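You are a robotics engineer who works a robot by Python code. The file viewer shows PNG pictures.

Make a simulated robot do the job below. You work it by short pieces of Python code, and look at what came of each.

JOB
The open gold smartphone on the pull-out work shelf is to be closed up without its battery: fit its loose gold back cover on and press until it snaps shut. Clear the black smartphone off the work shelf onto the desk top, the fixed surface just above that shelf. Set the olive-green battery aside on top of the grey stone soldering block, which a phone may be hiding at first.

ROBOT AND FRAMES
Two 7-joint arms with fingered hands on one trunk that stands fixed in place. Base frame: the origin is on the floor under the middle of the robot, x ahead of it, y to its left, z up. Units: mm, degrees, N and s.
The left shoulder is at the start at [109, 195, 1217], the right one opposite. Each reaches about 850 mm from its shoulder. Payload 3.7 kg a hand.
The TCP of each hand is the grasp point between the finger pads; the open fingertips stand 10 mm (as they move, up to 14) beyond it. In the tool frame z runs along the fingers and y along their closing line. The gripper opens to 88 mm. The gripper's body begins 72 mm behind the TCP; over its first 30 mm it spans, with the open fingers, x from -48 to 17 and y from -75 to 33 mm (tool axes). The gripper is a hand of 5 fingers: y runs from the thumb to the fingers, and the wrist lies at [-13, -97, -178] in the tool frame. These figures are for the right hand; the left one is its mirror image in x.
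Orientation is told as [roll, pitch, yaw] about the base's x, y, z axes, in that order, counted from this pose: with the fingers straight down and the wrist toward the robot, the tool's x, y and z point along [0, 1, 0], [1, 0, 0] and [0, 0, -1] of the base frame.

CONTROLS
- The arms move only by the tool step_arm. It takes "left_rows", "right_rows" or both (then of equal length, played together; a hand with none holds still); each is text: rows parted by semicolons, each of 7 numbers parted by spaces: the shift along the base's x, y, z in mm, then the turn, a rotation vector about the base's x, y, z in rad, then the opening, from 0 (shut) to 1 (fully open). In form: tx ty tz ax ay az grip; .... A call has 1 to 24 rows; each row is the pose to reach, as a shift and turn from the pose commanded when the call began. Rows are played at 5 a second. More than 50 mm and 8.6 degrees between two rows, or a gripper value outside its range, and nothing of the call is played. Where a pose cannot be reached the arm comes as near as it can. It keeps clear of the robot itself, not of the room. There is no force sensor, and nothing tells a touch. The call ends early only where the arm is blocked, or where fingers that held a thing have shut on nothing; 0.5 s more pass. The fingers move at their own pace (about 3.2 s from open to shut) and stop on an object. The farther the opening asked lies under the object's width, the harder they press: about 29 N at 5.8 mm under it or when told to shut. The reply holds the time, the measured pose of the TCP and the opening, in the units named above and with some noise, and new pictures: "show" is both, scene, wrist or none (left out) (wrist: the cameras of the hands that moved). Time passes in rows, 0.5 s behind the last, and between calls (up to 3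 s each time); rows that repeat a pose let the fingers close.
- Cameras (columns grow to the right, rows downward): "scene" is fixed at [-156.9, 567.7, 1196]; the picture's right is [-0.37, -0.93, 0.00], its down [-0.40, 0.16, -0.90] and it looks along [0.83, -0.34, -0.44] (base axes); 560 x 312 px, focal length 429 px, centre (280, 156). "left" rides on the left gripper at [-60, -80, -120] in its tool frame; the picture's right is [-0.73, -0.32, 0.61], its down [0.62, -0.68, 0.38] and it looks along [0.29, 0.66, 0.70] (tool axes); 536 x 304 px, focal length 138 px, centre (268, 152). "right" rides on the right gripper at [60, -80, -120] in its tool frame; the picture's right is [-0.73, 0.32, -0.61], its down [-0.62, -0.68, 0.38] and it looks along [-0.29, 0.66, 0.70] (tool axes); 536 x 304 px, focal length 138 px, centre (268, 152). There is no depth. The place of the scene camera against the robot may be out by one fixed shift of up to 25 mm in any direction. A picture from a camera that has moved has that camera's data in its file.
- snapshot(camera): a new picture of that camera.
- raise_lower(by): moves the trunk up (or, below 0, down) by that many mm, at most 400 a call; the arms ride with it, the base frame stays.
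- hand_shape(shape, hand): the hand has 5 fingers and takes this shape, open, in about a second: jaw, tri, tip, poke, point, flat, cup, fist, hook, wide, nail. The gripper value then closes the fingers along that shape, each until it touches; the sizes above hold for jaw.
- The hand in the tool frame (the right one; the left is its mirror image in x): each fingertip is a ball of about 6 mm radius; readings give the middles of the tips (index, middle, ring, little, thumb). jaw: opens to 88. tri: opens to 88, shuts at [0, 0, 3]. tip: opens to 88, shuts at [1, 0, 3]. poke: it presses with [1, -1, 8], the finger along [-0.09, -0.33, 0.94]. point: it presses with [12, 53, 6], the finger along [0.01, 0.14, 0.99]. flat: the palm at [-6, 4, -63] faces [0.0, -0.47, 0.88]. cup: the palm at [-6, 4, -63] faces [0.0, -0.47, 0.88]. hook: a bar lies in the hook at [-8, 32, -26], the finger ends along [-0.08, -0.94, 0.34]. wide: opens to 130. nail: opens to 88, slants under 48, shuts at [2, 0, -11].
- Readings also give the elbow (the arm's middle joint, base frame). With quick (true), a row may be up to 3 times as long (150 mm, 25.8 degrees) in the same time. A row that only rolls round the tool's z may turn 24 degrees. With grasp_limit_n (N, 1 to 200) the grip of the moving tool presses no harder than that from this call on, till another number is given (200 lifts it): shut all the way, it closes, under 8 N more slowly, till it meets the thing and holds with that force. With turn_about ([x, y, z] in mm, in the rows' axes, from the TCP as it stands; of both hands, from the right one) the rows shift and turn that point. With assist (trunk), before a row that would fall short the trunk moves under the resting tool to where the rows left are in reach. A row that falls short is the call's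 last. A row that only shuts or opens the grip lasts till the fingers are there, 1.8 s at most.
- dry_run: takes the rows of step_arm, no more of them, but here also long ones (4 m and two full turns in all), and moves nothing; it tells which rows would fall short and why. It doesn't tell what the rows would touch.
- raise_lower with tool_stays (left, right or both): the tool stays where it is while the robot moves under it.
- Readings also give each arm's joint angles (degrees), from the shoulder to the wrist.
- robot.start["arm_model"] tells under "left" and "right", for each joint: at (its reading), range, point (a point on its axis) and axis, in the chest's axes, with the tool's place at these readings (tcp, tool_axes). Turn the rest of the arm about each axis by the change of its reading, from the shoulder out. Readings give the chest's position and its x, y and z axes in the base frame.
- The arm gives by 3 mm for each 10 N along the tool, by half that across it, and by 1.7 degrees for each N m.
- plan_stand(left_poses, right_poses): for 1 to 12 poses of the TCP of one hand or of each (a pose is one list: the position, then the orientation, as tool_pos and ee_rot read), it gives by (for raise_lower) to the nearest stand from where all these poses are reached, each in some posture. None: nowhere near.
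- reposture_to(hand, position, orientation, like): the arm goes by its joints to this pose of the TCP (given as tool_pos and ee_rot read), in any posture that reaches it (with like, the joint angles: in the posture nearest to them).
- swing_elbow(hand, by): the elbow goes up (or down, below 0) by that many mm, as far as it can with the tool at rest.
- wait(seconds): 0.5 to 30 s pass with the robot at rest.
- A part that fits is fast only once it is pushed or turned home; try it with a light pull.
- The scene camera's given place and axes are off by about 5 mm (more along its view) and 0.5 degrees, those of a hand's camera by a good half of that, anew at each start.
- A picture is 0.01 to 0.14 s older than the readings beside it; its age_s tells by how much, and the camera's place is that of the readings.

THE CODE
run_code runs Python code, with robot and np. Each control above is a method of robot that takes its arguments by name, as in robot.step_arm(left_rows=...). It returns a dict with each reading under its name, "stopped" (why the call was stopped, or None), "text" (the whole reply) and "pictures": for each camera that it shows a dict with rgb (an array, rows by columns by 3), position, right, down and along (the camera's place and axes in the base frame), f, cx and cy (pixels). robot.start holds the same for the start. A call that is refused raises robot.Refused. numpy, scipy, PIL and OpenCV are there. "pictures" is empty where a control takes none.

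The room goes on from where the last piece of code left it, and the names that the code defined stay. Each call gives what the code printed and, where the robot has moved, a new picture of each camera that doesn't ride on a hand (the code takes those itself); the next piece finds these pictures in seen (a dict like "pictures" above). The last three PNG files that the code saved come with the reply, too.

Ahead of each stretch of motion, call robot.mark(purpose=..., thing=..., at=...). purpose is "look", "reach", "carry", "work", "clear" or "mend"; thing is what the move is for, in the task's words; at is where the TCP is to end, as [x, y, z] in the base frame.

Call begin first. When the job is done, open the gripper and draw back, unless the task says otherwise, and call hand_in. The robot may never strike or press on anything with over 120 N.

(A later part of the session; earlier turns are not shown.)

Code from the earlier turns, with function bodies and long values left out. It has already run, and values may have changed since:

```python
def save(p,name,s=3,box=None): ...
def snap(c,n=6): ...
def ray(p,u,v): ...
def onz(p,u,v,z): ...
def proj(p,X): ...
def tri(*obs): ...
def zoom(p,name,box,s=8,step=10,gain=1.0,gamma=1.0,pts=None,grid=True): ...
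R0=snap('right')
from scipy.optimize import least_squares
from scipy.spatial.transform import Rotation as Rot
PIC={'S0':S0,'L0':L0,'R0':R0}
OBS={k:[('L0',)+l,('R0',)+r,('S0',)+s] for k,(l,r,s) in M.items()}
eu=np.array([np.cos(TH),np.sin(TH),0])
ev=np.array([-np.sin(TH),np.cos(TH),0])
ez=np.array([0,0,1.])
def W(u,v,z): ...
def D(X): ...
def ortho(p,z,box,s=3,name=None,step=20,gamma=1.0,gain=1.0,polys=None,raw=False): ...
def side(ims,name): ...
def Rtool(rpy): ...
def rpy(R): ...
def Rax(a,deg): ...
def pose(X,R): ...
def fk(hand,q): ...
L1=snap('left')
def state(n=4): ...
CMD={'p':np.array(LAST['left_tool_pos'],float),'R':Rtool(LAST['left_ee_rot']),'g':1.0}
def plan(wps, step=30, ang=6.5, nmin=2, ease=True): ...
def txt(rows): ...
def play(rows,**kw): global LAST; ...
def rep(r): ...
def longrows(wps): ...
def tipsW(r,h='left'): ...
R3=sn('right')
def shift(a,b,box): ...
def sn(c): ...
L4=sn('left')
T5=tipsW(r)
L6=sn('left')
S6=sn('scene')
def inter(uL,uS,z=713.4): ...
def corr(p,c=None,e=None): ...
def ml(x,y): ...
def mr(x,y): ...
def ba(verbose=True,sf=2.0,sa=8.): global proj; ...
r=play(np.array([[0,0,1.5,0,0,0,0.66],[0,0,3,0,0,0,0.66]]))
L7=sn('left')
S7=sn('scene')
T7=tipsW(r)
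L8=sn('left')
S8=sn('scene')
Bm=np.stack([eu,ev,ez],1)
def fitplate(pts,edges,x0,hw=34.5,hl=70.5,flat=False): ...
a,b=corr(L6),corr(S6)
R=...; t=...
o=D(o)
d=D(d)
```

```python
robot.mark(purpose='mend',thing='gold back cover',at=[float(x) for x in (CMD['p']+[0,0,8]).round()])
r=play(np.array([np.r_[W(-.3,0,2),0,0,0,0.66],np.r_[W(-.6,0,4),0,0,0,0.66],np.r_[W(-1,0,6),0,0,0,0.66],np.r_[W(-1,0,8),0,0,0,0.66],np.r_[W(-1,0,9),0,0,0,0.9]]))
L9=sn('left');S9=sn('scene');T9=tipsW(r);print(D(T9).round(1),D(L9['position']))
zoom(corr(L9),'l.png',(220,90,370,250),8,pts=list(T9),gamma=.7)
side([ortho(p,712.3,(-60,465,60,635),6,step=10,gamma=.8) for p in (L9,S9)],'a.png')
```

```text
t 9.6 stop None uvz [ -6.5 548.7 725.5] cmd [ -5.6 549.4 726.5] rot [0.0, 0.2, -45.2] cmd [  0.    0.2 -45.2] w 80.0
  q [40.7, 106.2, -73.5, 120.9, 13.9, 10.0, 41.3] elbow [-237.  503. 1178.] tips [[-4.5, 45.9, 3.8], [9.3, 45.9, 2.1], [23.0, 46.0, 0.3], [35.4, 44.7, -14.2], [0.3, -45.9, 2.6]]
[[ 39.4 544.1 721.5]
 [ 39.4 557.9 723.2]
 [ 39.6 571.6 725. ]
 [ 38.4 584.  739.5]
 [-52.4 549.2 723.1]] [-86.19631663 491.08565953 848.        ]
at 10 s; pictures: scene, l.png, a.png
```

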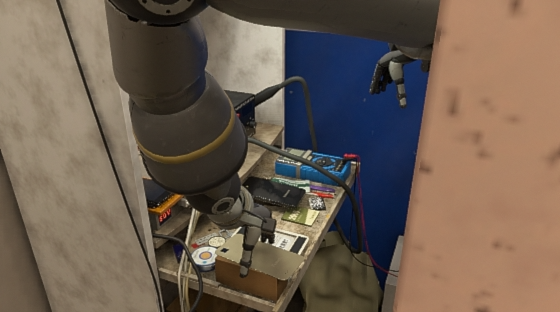

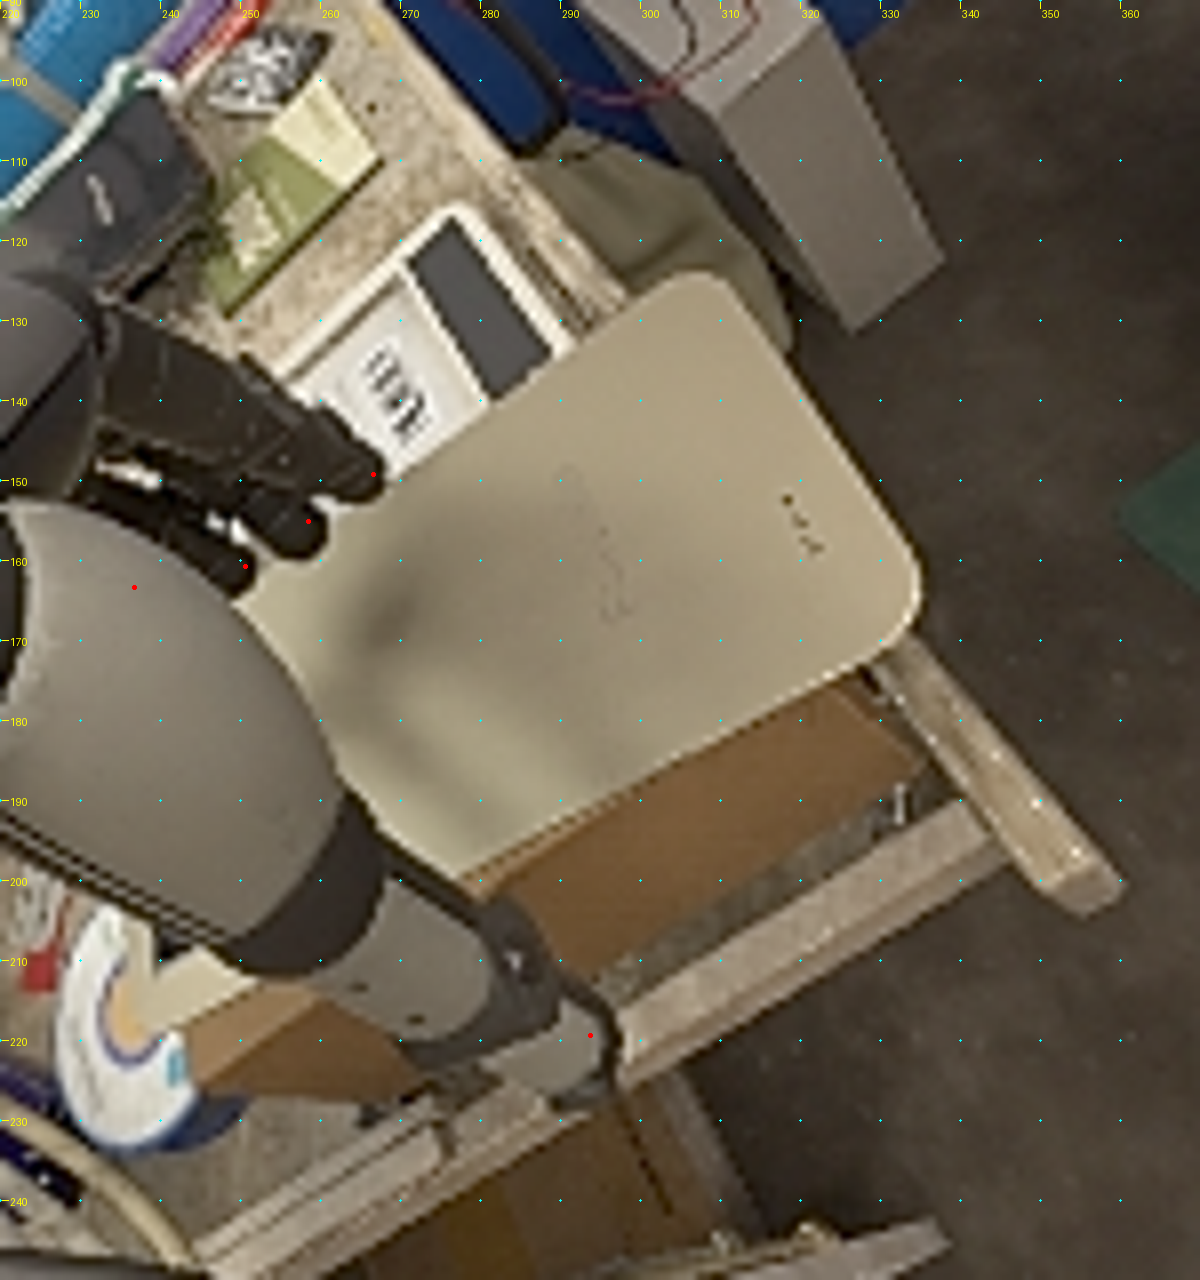

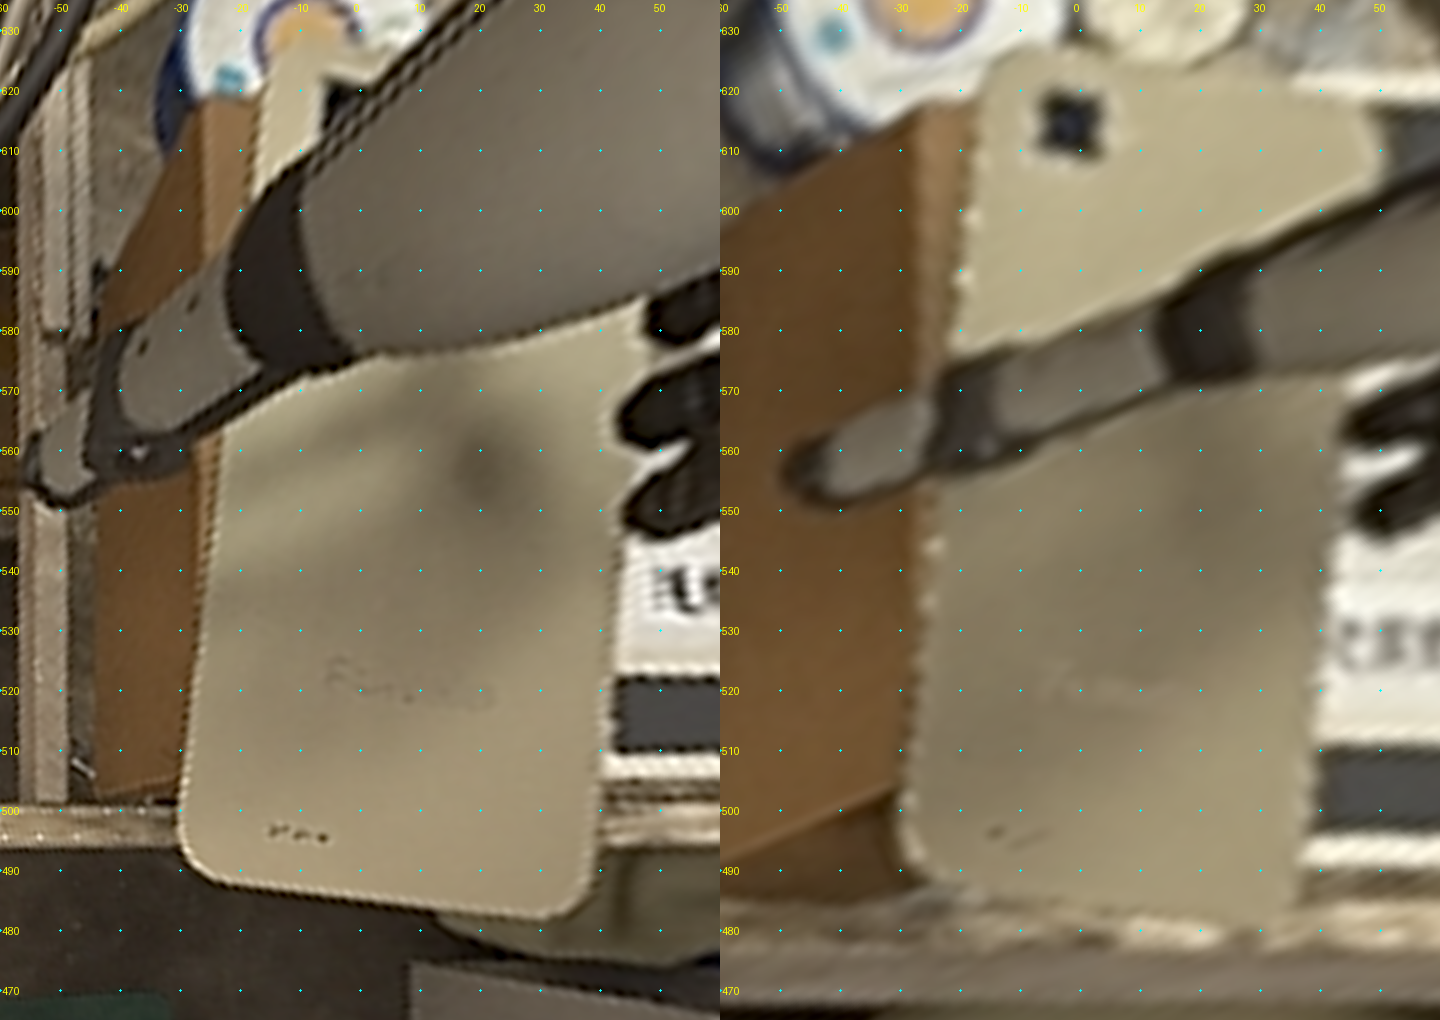

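```python
from scipy.ndimage import map_coordinates, gaussian_filter1d
def samp(p,X):
    uv=proj(p,X)-0.5
    return np.stack([map_coordinates(p['rgb'][...,c],[uv[...,1],uv[...,0]],order=3,mode='nearest') for c in range(3)],-1)
def edge(p,z,c,yaw,kind,off,rng,half=3.5,sign=0):
    # edge offset in the frame (c,yaw); kind 'x': edge at x=off for y in rng
    a=np.radians(yaw);ex=eu*np.cos(a)+ev*np.sin(a);ey=-eu*np.sin(a)+ev*np.cos(a)
    n,t=(ex,ey) if kind=='x' else (ey,ex)
    s=np.arange(-half,half+.01,.1)+off;l=np.linspace(*rng,40)
    X=W(c[0],c[1],z)+s[:,None,None]*n+l[None,:,None]*t
    I=samp(p,X).mean(1);g=gaussian_filter1d(I,3,axis=0,order=1,mode='nearest')
    m=np.linalg.norm(g,axis=1) if sign==0 else sign*g.sum(1)
    return round(float(s[np.argmax(m)]),1)
L10=sn('left');a=corr(L10);b=corr(S9)
c=(10.8,554.5);y=-6.3
for nm,p in (('L',a),('S',b)):
    print(nm,'left',[edge(p,711.8,c,y,'x',-34.5,g) for g in [(-58,-45),(-45,-30),(-20,-5),(48,58)]],'right',[edge(p,711.8,c,y,'x',34.5,g) for g in [(-60,-56),(-28,-10)]],'near',[edge(p,711.8,c,y,'y',-70.5,g) for g in [(-25,-10),(-10,5),(10,25)]])
a=corr(L4);c=(-4,553);y=0
print('L4 left',[edge(a,711.8,c,y,'x',-34.5,g) for g in [(-58,-45),(-45,-30),(-20,-5),(30,45),(48,58)]],'right',[edge(a,711.8,c,y,'x',34.5,g,2) for g in [(-62,-60),(-28,-10)]],'near',[edge(a,711.8,c,y,'y',-70.5,g) for g in [(-25,-10),(-10,5),(10,25)]])
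```

```text
L left [-34.6, -34.5, -33.9, -33.6] right [35.4, 35.1] near [-70.0, -70.1, -70.2]
S left [-33.8, -33.3, -36.8, -33.5] right [34.0, 33.3] near [-71.9, -70.1, -71.9]
L4 left [-34.4, -34.3, -34.2, -34.3, -34.2] right [35.4, 36.1] near [-70.7, -70.7, -70.5]
at 10 s; pictures: none, as the robot has not moved
```

```python
CMD['p']=CMD['p']+W(-.3,.3,.3)
robot.mark(purpose='mend',thing='gold back cover',at=[float(x) for x in W(-5,551,710.3).round()])
Rc_=CMD['R'].copy(); Ry=Rax(ez,-6.5)@Rc_
rows=plan([(W(7,551,724),Ry,1.0),(W(7,551,710.3),Ry,1.0),(W(-5,551,710.3),Rc_,0.87)],step=5,ang=3,ease=False)
print(len(rows))
r=play(rows)
L11=sn('left');S11=sn('scene');T11=tipsW(r);print(D(T11).round(1),D(L11['position']))
zoom(corr(L11),'l.png',(220,90,370,250),8,pts=list(T11),gamma=.7)
side([ortho(p,711.8,(-60,465,60,635),6,step=10,gamma=.8) for p in (L11,S11)],'a.png')
```

```text
8
t 11.6 stop None uvz [ -5.  551.3 710.7] cmd [ -5.  551.  710.3] rot [-0.1, 0.1, -45.2] cmd [  0.    0.2 -45.2] w 79.9
  q [39.9, 103.3, -73.4, 118.5, 15.0, 9.7, 39.3] elbow [-234.  510. 1164.] tips [[-4.5, 43.4, 4.4], [9.1, 45.7, 3.3], [22.7, 44.4, 0.0], [36.0, 44.2, -14.8], [0.1, -45.1, 2.6]]
[[ 38.4 546.7 706.2]
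 [ 40.7 560.3 707.3]
 [ 39.5 573.9 710.6]
 [ 39.3 587.2 725.4]
 [-50.1 551.6 708.2]] [-85.20636713 492.07560903 831.2       ]
at 12 s; pictures: scene, l.png, a.png
```

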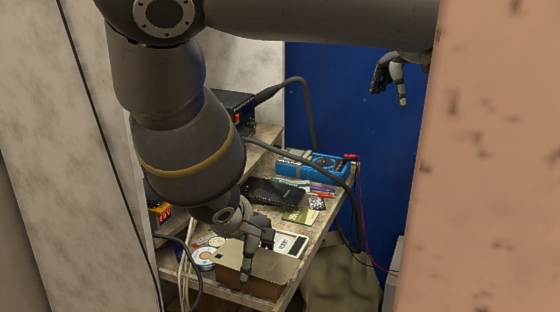

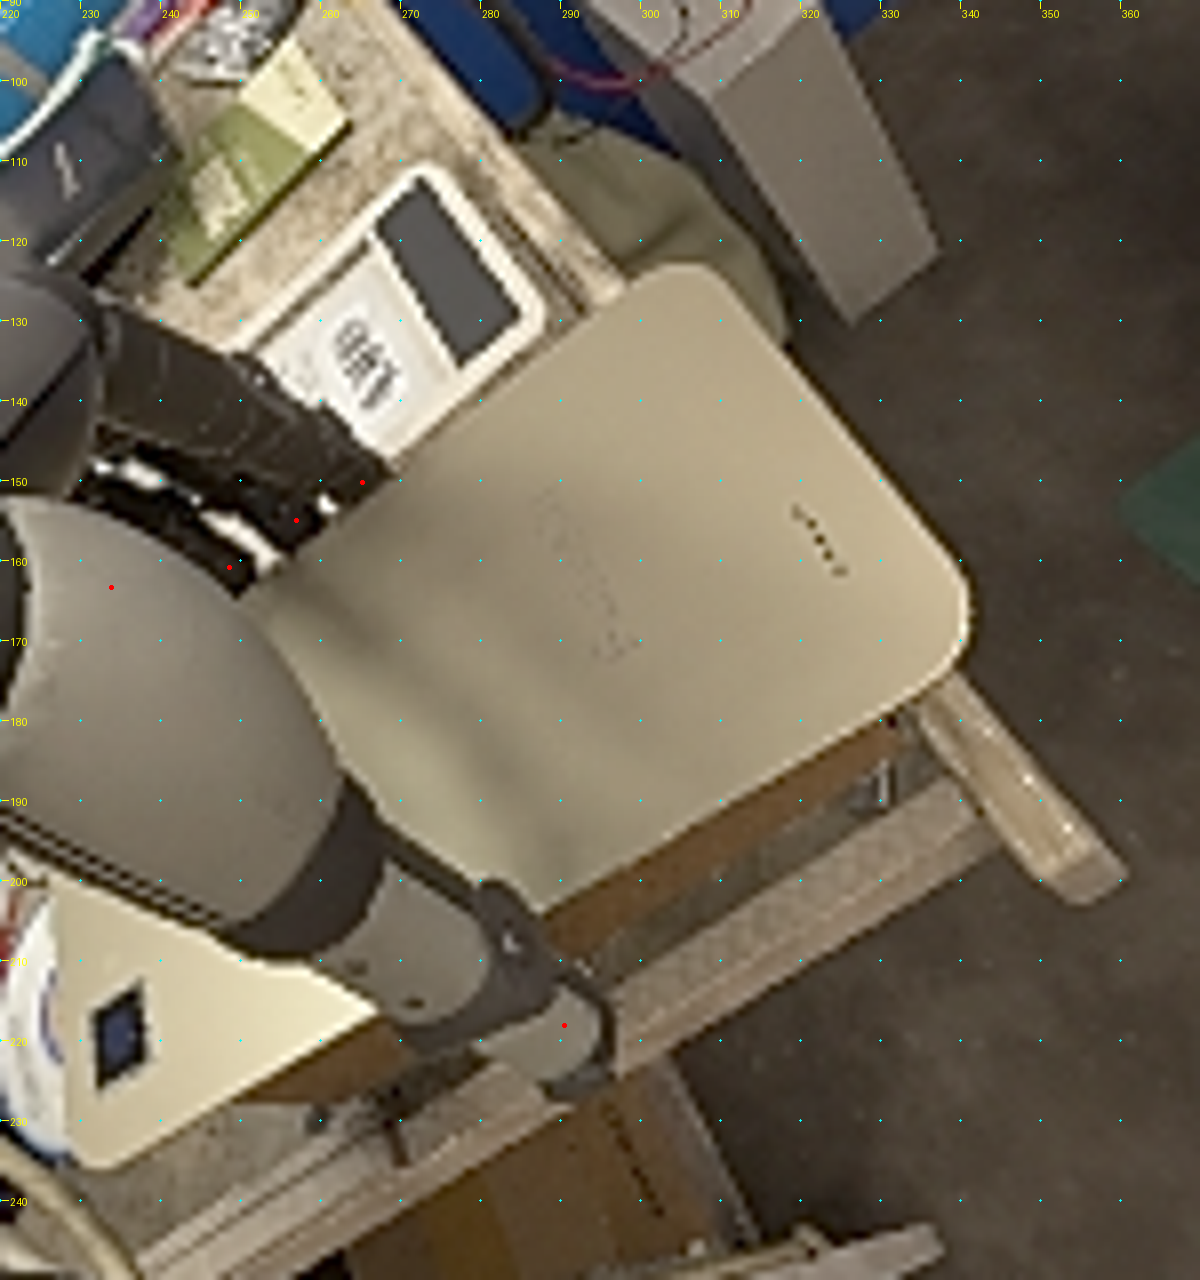

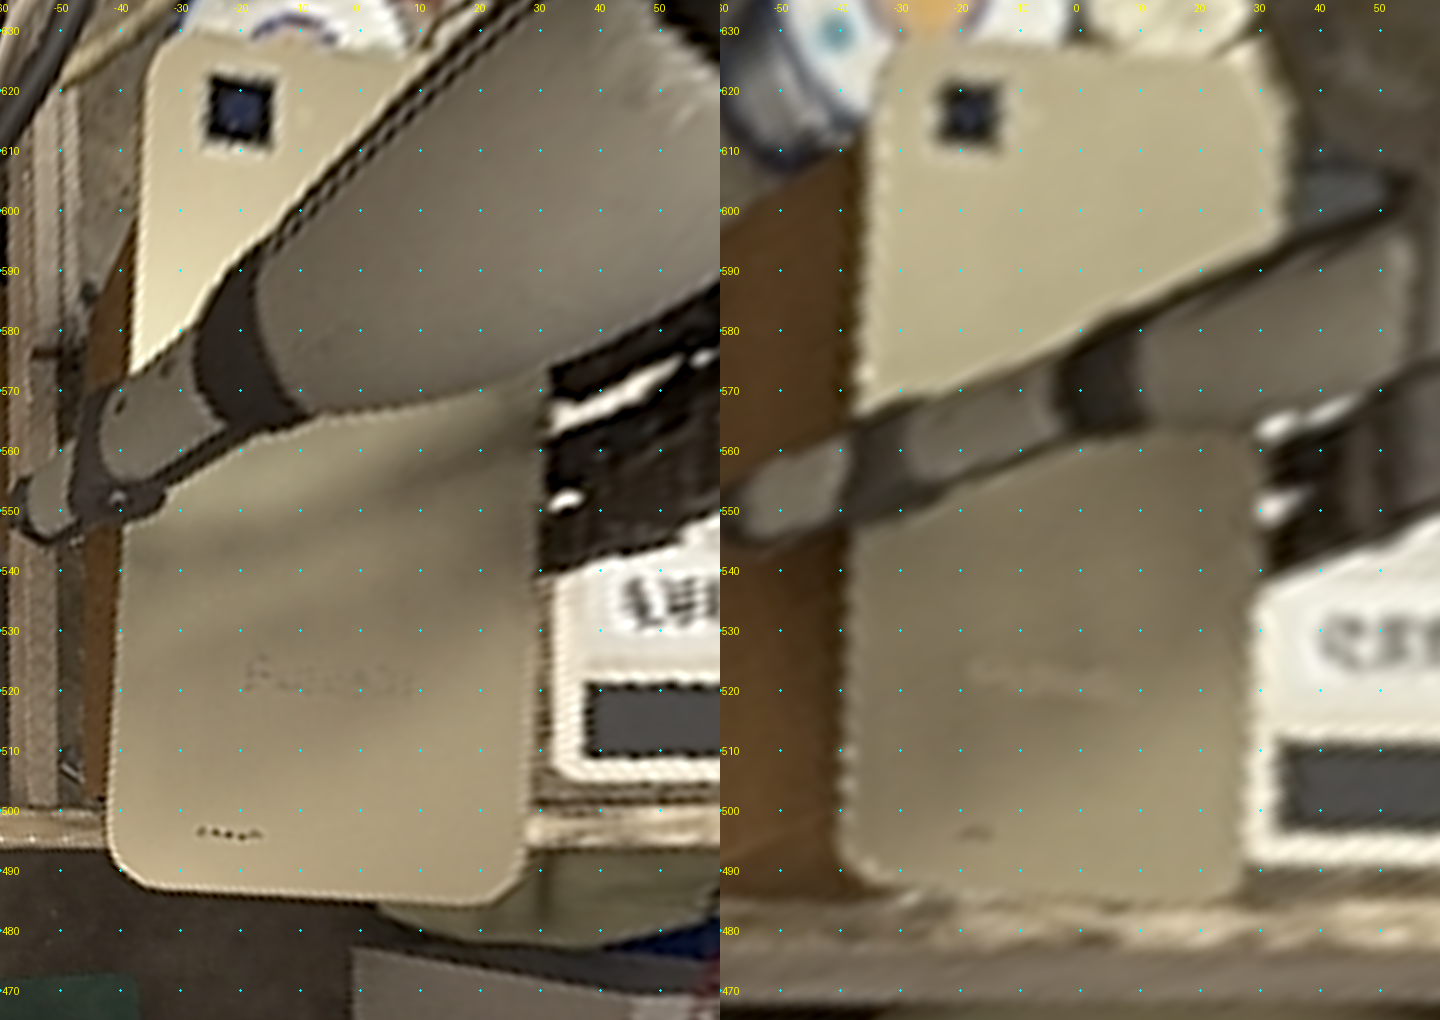

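```python
robot.mark(purpose='reach',thing='gold back cover',at=[float(x) for x in W(-5,551,709.6).round()])
r=play(np.array([[0,0,-.7,0,0,0,0.87],[0,0,-.7,0,0,0,0.745]]),grasp_limit_n=4)
L12=sn('left');S12=sn('scene');T12=tipsW(r);print(D(T12).round(1),D(L12['position']))
zoom(corr(L12),'l.png',(220,90,370,250),8,pts=list(T12),gamma=.7)
side([ortho(p,711.8,(-60,465,60,635),6,step=10,gamma=.8) for p in (L12,S12)],'a.png')
```

```text
t 13.0 stop None uvz [ -5.2 549.5 709.1] cmd [ -5.  551.  709.6] rot [-0.1, 0.2, -45.2] cmd [  0.    0.2 -45.2] w 70.5
  q [40.1, 103.1, -73.7, 118.6, 15.1, 9.5, 39.1] elbow [-236.  508. 1158.] tips [[-4.7, 41.0, 3.9], [8.8, 40.6, 2.4], [22.9, 43.0, -0.8], [36.4, 38.4, -10.7], [-0.4, -39.7, 3.2]]
[[ 35.8 544.6 705.1]
 [ 35.5 558.1 706.5]
 [ 37.9 572.2 709.7]
 [ 33.4 585.8 719.6]
 [-44.9 549.2 706. ]] [-85.27707781 491.58063428 829.8       ]
at 13 s; pictures: scene, l.png, a.png
```

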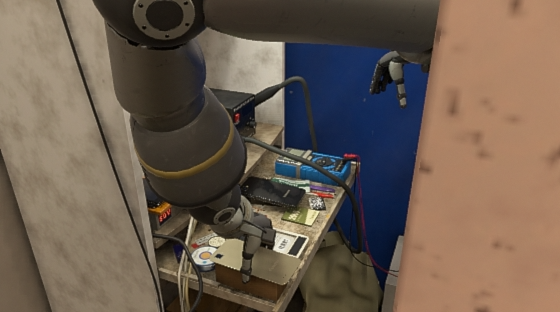

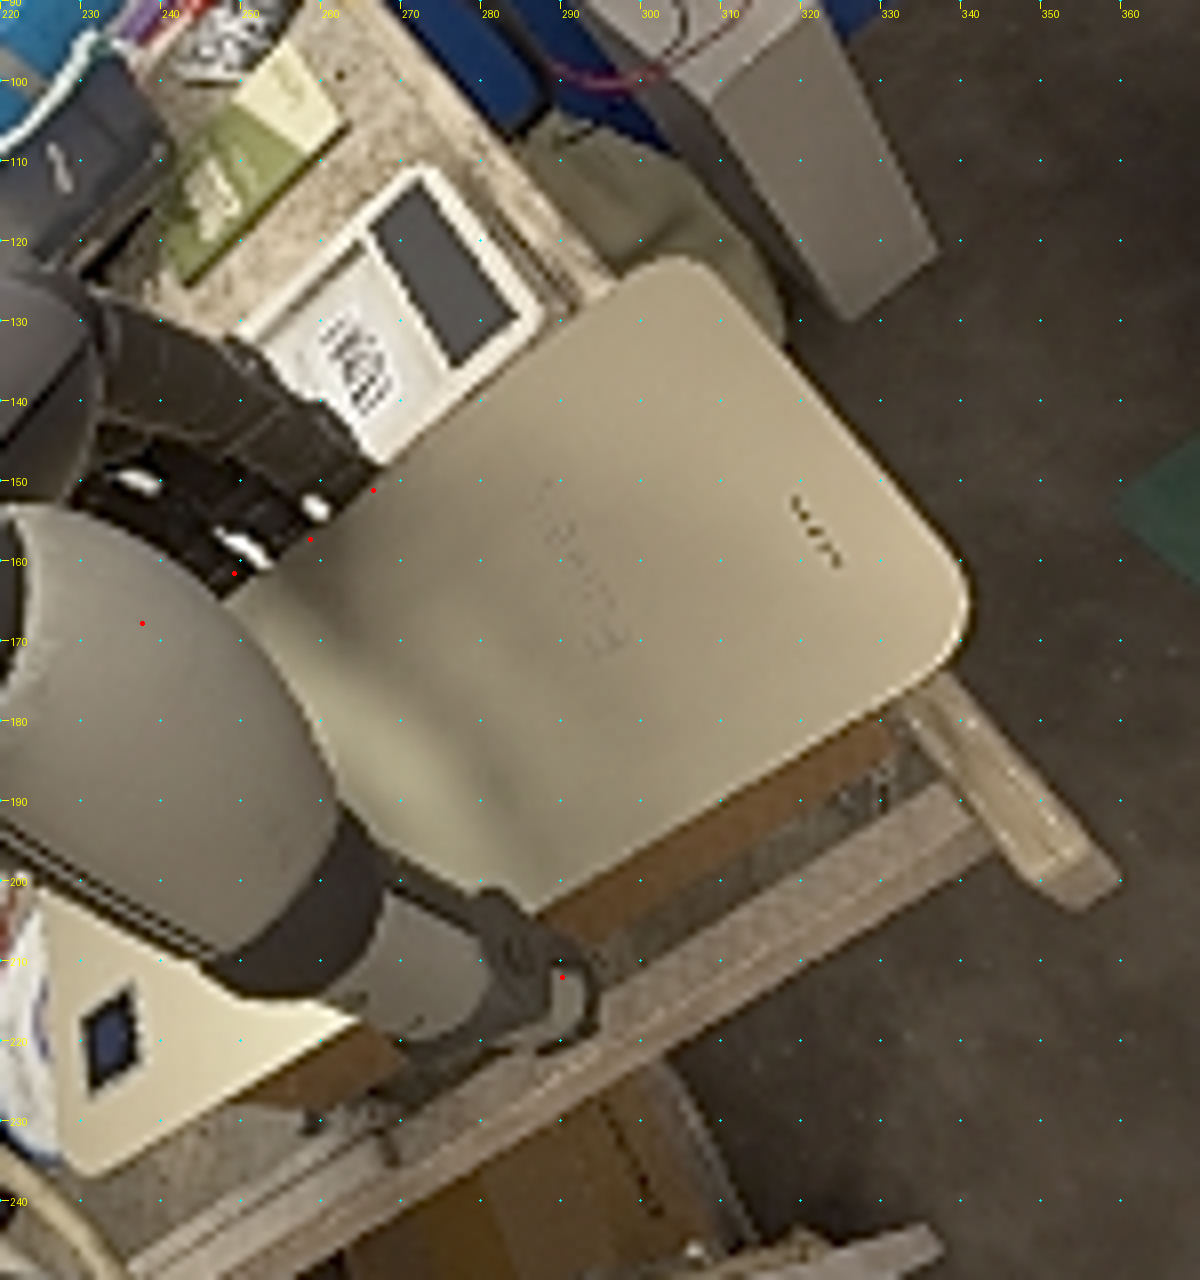

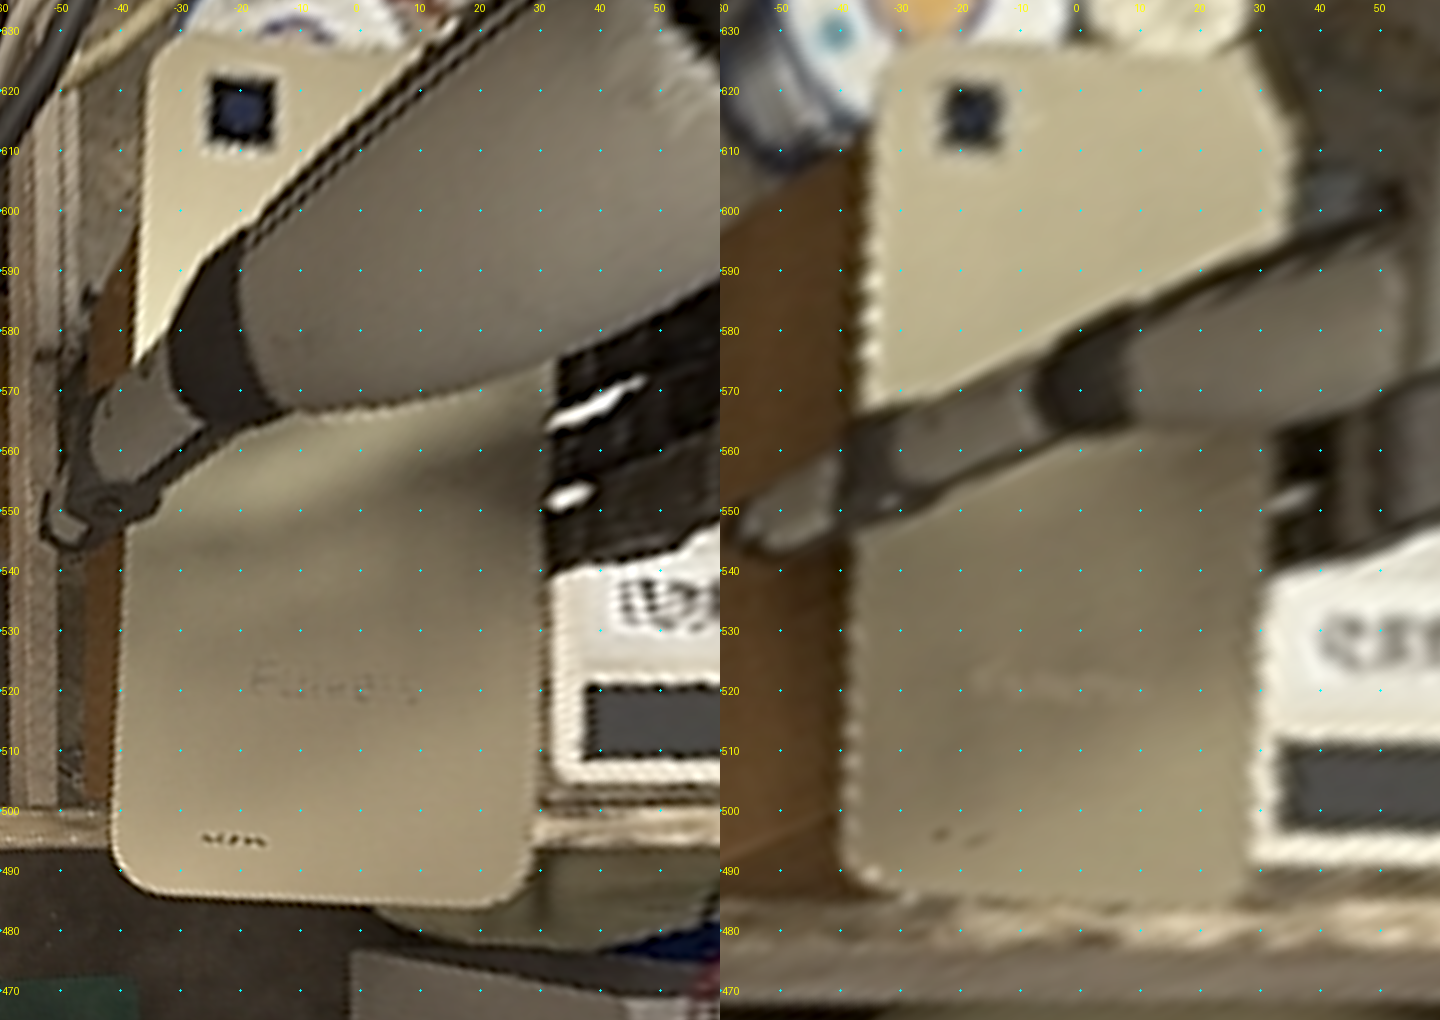

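```python
robot.mark(purpose='carry',thing='gold back cover',at=[float(x) for x in W(109.3,575.7,671).round()])
Rp=Rax(ez,2.4)@CMD['R']
rows=plan([(W(-3,551,730),None,None),(W(45,561,736),Rax(ez,1.2)@CMD['R'],None),(W(92,572,725),Rp,None),(W(109.3,575.7,694),Rp,None)],step=18)
print(len(rows));r=play(rows)
L13=sn('left');S13=sn('scene');R13=sn('right');T13=tipsW(r);print(D(T13).round(1),D(L13['position']))
zoom(corr(L13),'l.png',(210,90,370,260),8,gamma=.8)
zoom(corr(S13),'s.png',(215,190,335,280),12,gamma=.8)
zoom(corr(R13),'r.png',(0,50,130,200),7,gamma=1)
```

```text
11
t 15.7 stop None uvz [109.4 575.9 694. ] cmd [109.3 575.7 694. ] rot [0.0, 0.0, -42.8] cmd [  0.    0.2 -42.8] w 69.3
  q [-34.6, 102.7, 9.0, 115.7, 13.4, -2.9, 54.2] elbow [-171.  563. 1118.] tips [[-4.7, 39.4, 4.9], [9.6, 40.0, 2.9], [22.8, 41.2, 0.0], [35.7, 37.6, -11.5], [-0.4, -39.7, 3.2]]
[[148.9 572.8 689.1]
 [149.  587.1 691.1]
 [149.7 600.3 694. ]
 [145.6 613.1 705.5]
 [ 69.7 574.  690.8]] [ 31.46625176 513.85449789 815.3       ]
at 16 s; pictures: scene, l.png, s.png, r.png
```

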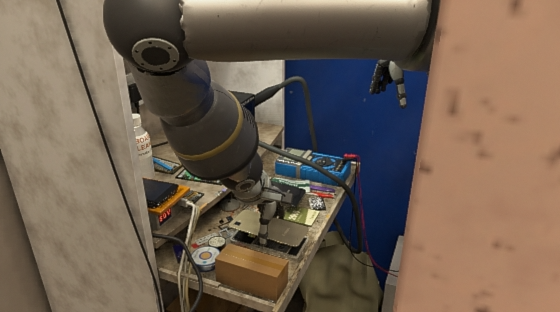

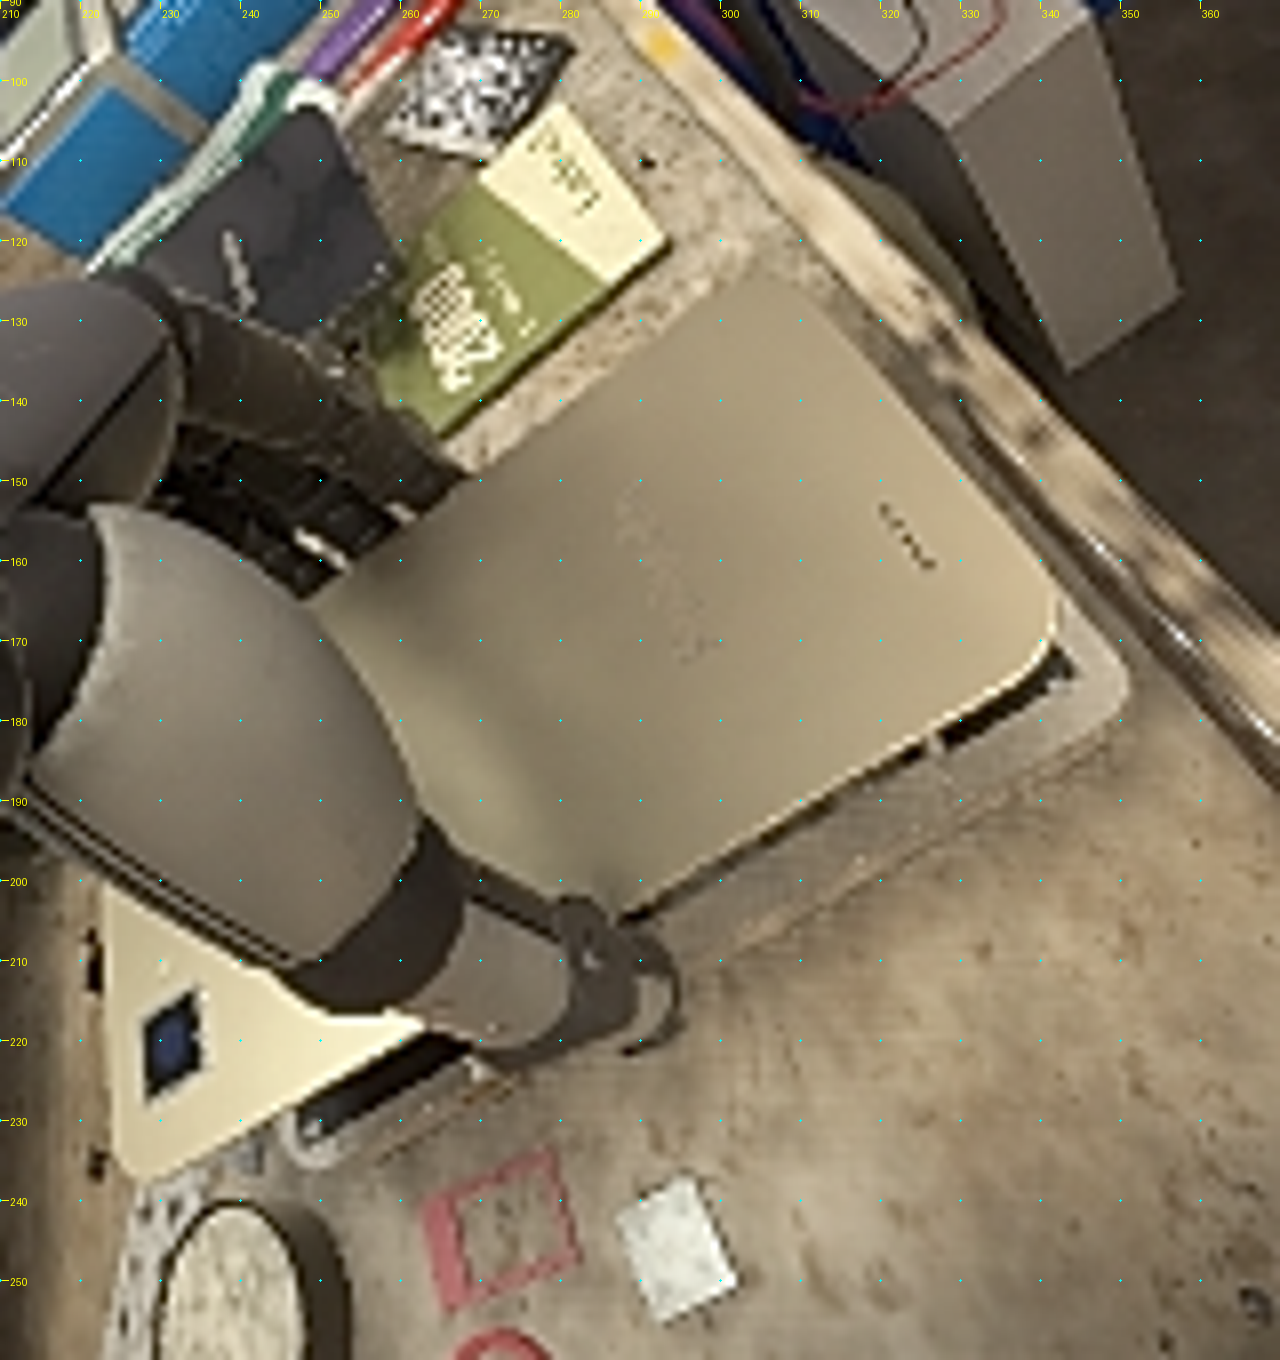

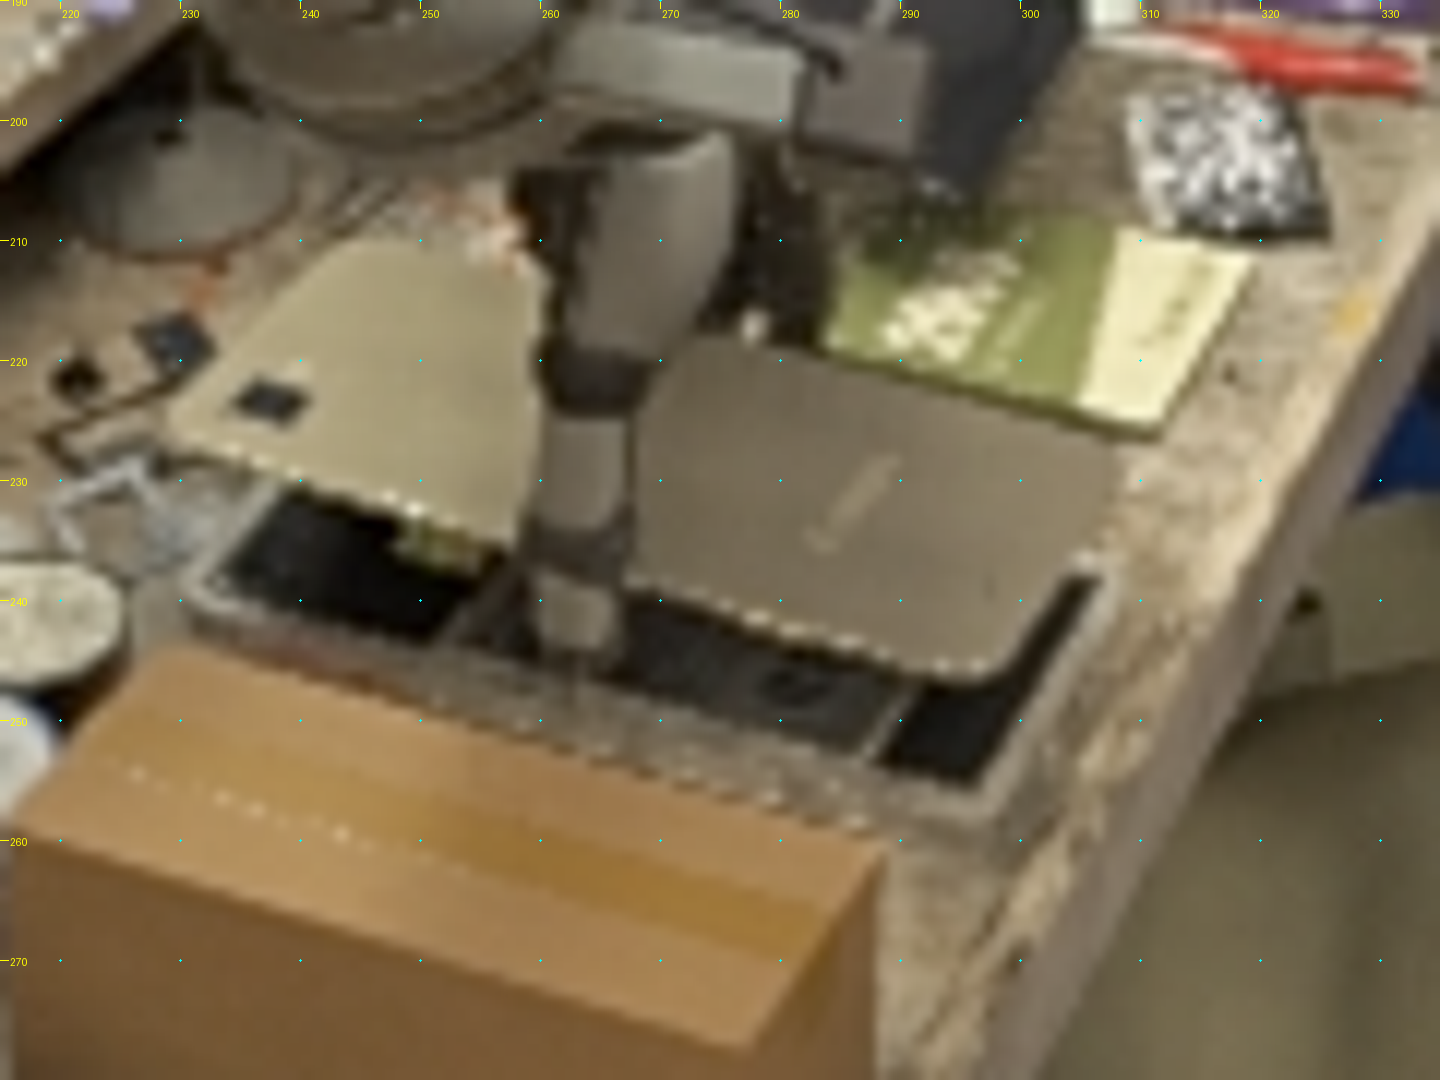

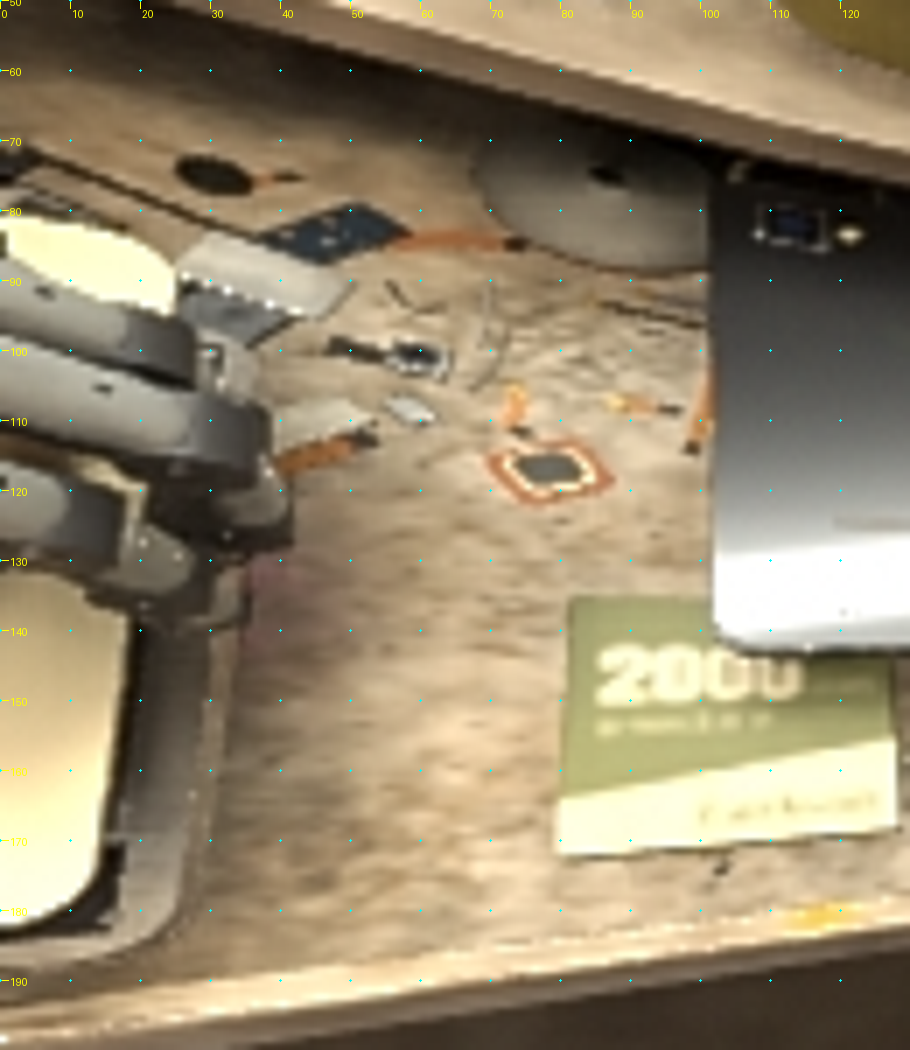

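```python
L14=sn('left');S14=sn('scene');R14=sn('right')
print(shift(L13,L14,(222,205,250,238)),shift(L13,L14,(310,140,345,175)),shift(L13,L14,(260,100,295,140)),shift(R13,R14,(70,100,190,190)),shift(R3,R14,(70,100,190,190)))
PIC['L13']=L13;PIC['R13']=R13
for k,uv in {'pk3':(328.8,184.2),'pk4':(344.8,173.8),'bat_cn':(293.2,119.6),'bat_on':(264.6,144),'bat_cf':(280,102.3),'blogo':(240,124),'tin':(238.7,253.3)}.items():
    if k!='tin': OBS[k].append(('L13',)+uv)
for k,uv in {'blk':(30.6,75),'chip':(78.3,116.7),'bat_on':(81.3,135.1),'bat_cn':(79.4,172.3),'bat_cf':(128.1,168.2),'bflash':(121.2,83.3)}.items(): OBS[k].append(('R13',)+uv)
OBS['spot']=[('L13',291,110.2),('R13',103,174),('R3',103.6,174.1),('S0',317.5,221.1),('L4',264.6,101.2),('L6',263.6,100.8)]
PT=ba(False,sf=1.5)
for k in ['bx_nlt','cspk','chip','spot','blk','bat_cn','bat_on','bat_cf','pk1','pk2','pk3','pk4','sim1','sim2','pcam','blogo','bflash','purple']: print(k,D(PT[k]).round(1))
side([ortho(p,669.5,(65,495,160,665),5.4,step=10,gamma=.7) for p in (L13,S13,R13)],'a.png')
side([ortho(p,696.3,(65,495,160,665),5.4,step=10,gamma=.9) for p in (L13,S13,R13)],'b.png')
side([ortho(p,669.5,(65,495,160,665),4.2,step=10) for p in (L1,S6,R0,R3)],'c.png')
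```

```text
[0. 0.] [0.03 0.02] [0.01 0.  ] [-0.    0.03] [ 0.02 -0.01]
{'scene': array([-2.93, 10.71, 22.79, -0.18, -0.03,  0.07, -1.15]), 'left': array([-1.15, -0.24, -0.53,  0.01,  0.08, -0.15,  0.62]), 'right': array([ 2.27, -0.56,  5.94, -0.08,  0.11, -0.  ,  1.29])} cost 113.73435903960194 
 sd [2.   2.33 6.99 0.17 0.15 0.13 0.87 0.48 0.47 1.4  0.14 0.14 0.13 0.48
 0.47 0.5  1.46 0.16 0.16 0.1  0.76]
bx_nlt [-27.2 506.1 713.4]
cspk [-18.6 491.6 712.9]
chip [186.1 628.6 659.7]
spot [216.2 517.4 660. ]
blk [134.9 702.8 660.6]
bat_cn [191.7 523.2 663.1]
bat_on [191.5 589.7 663.2]
bat_cf [247.5 523.7 663.5]
pk1 [141.7 515.  668.4]
pk2 [141.5 531.4 668.7]
pk3 [ 80.7 531.4 669.9]
pk4 [ 81.1 514.1 669.8]
sim1 [129.3 615.9 670.1]
sim2 [109.  616.3 670. ]
pcam [ 91.1 639.  672. ]
blogo [252.9 603.4 686.5]
bflash [242.8 697.1 689.5]
purple [143.  696.4 734.4]
at 16 s; pictures: a.png, b.png, c.png
```

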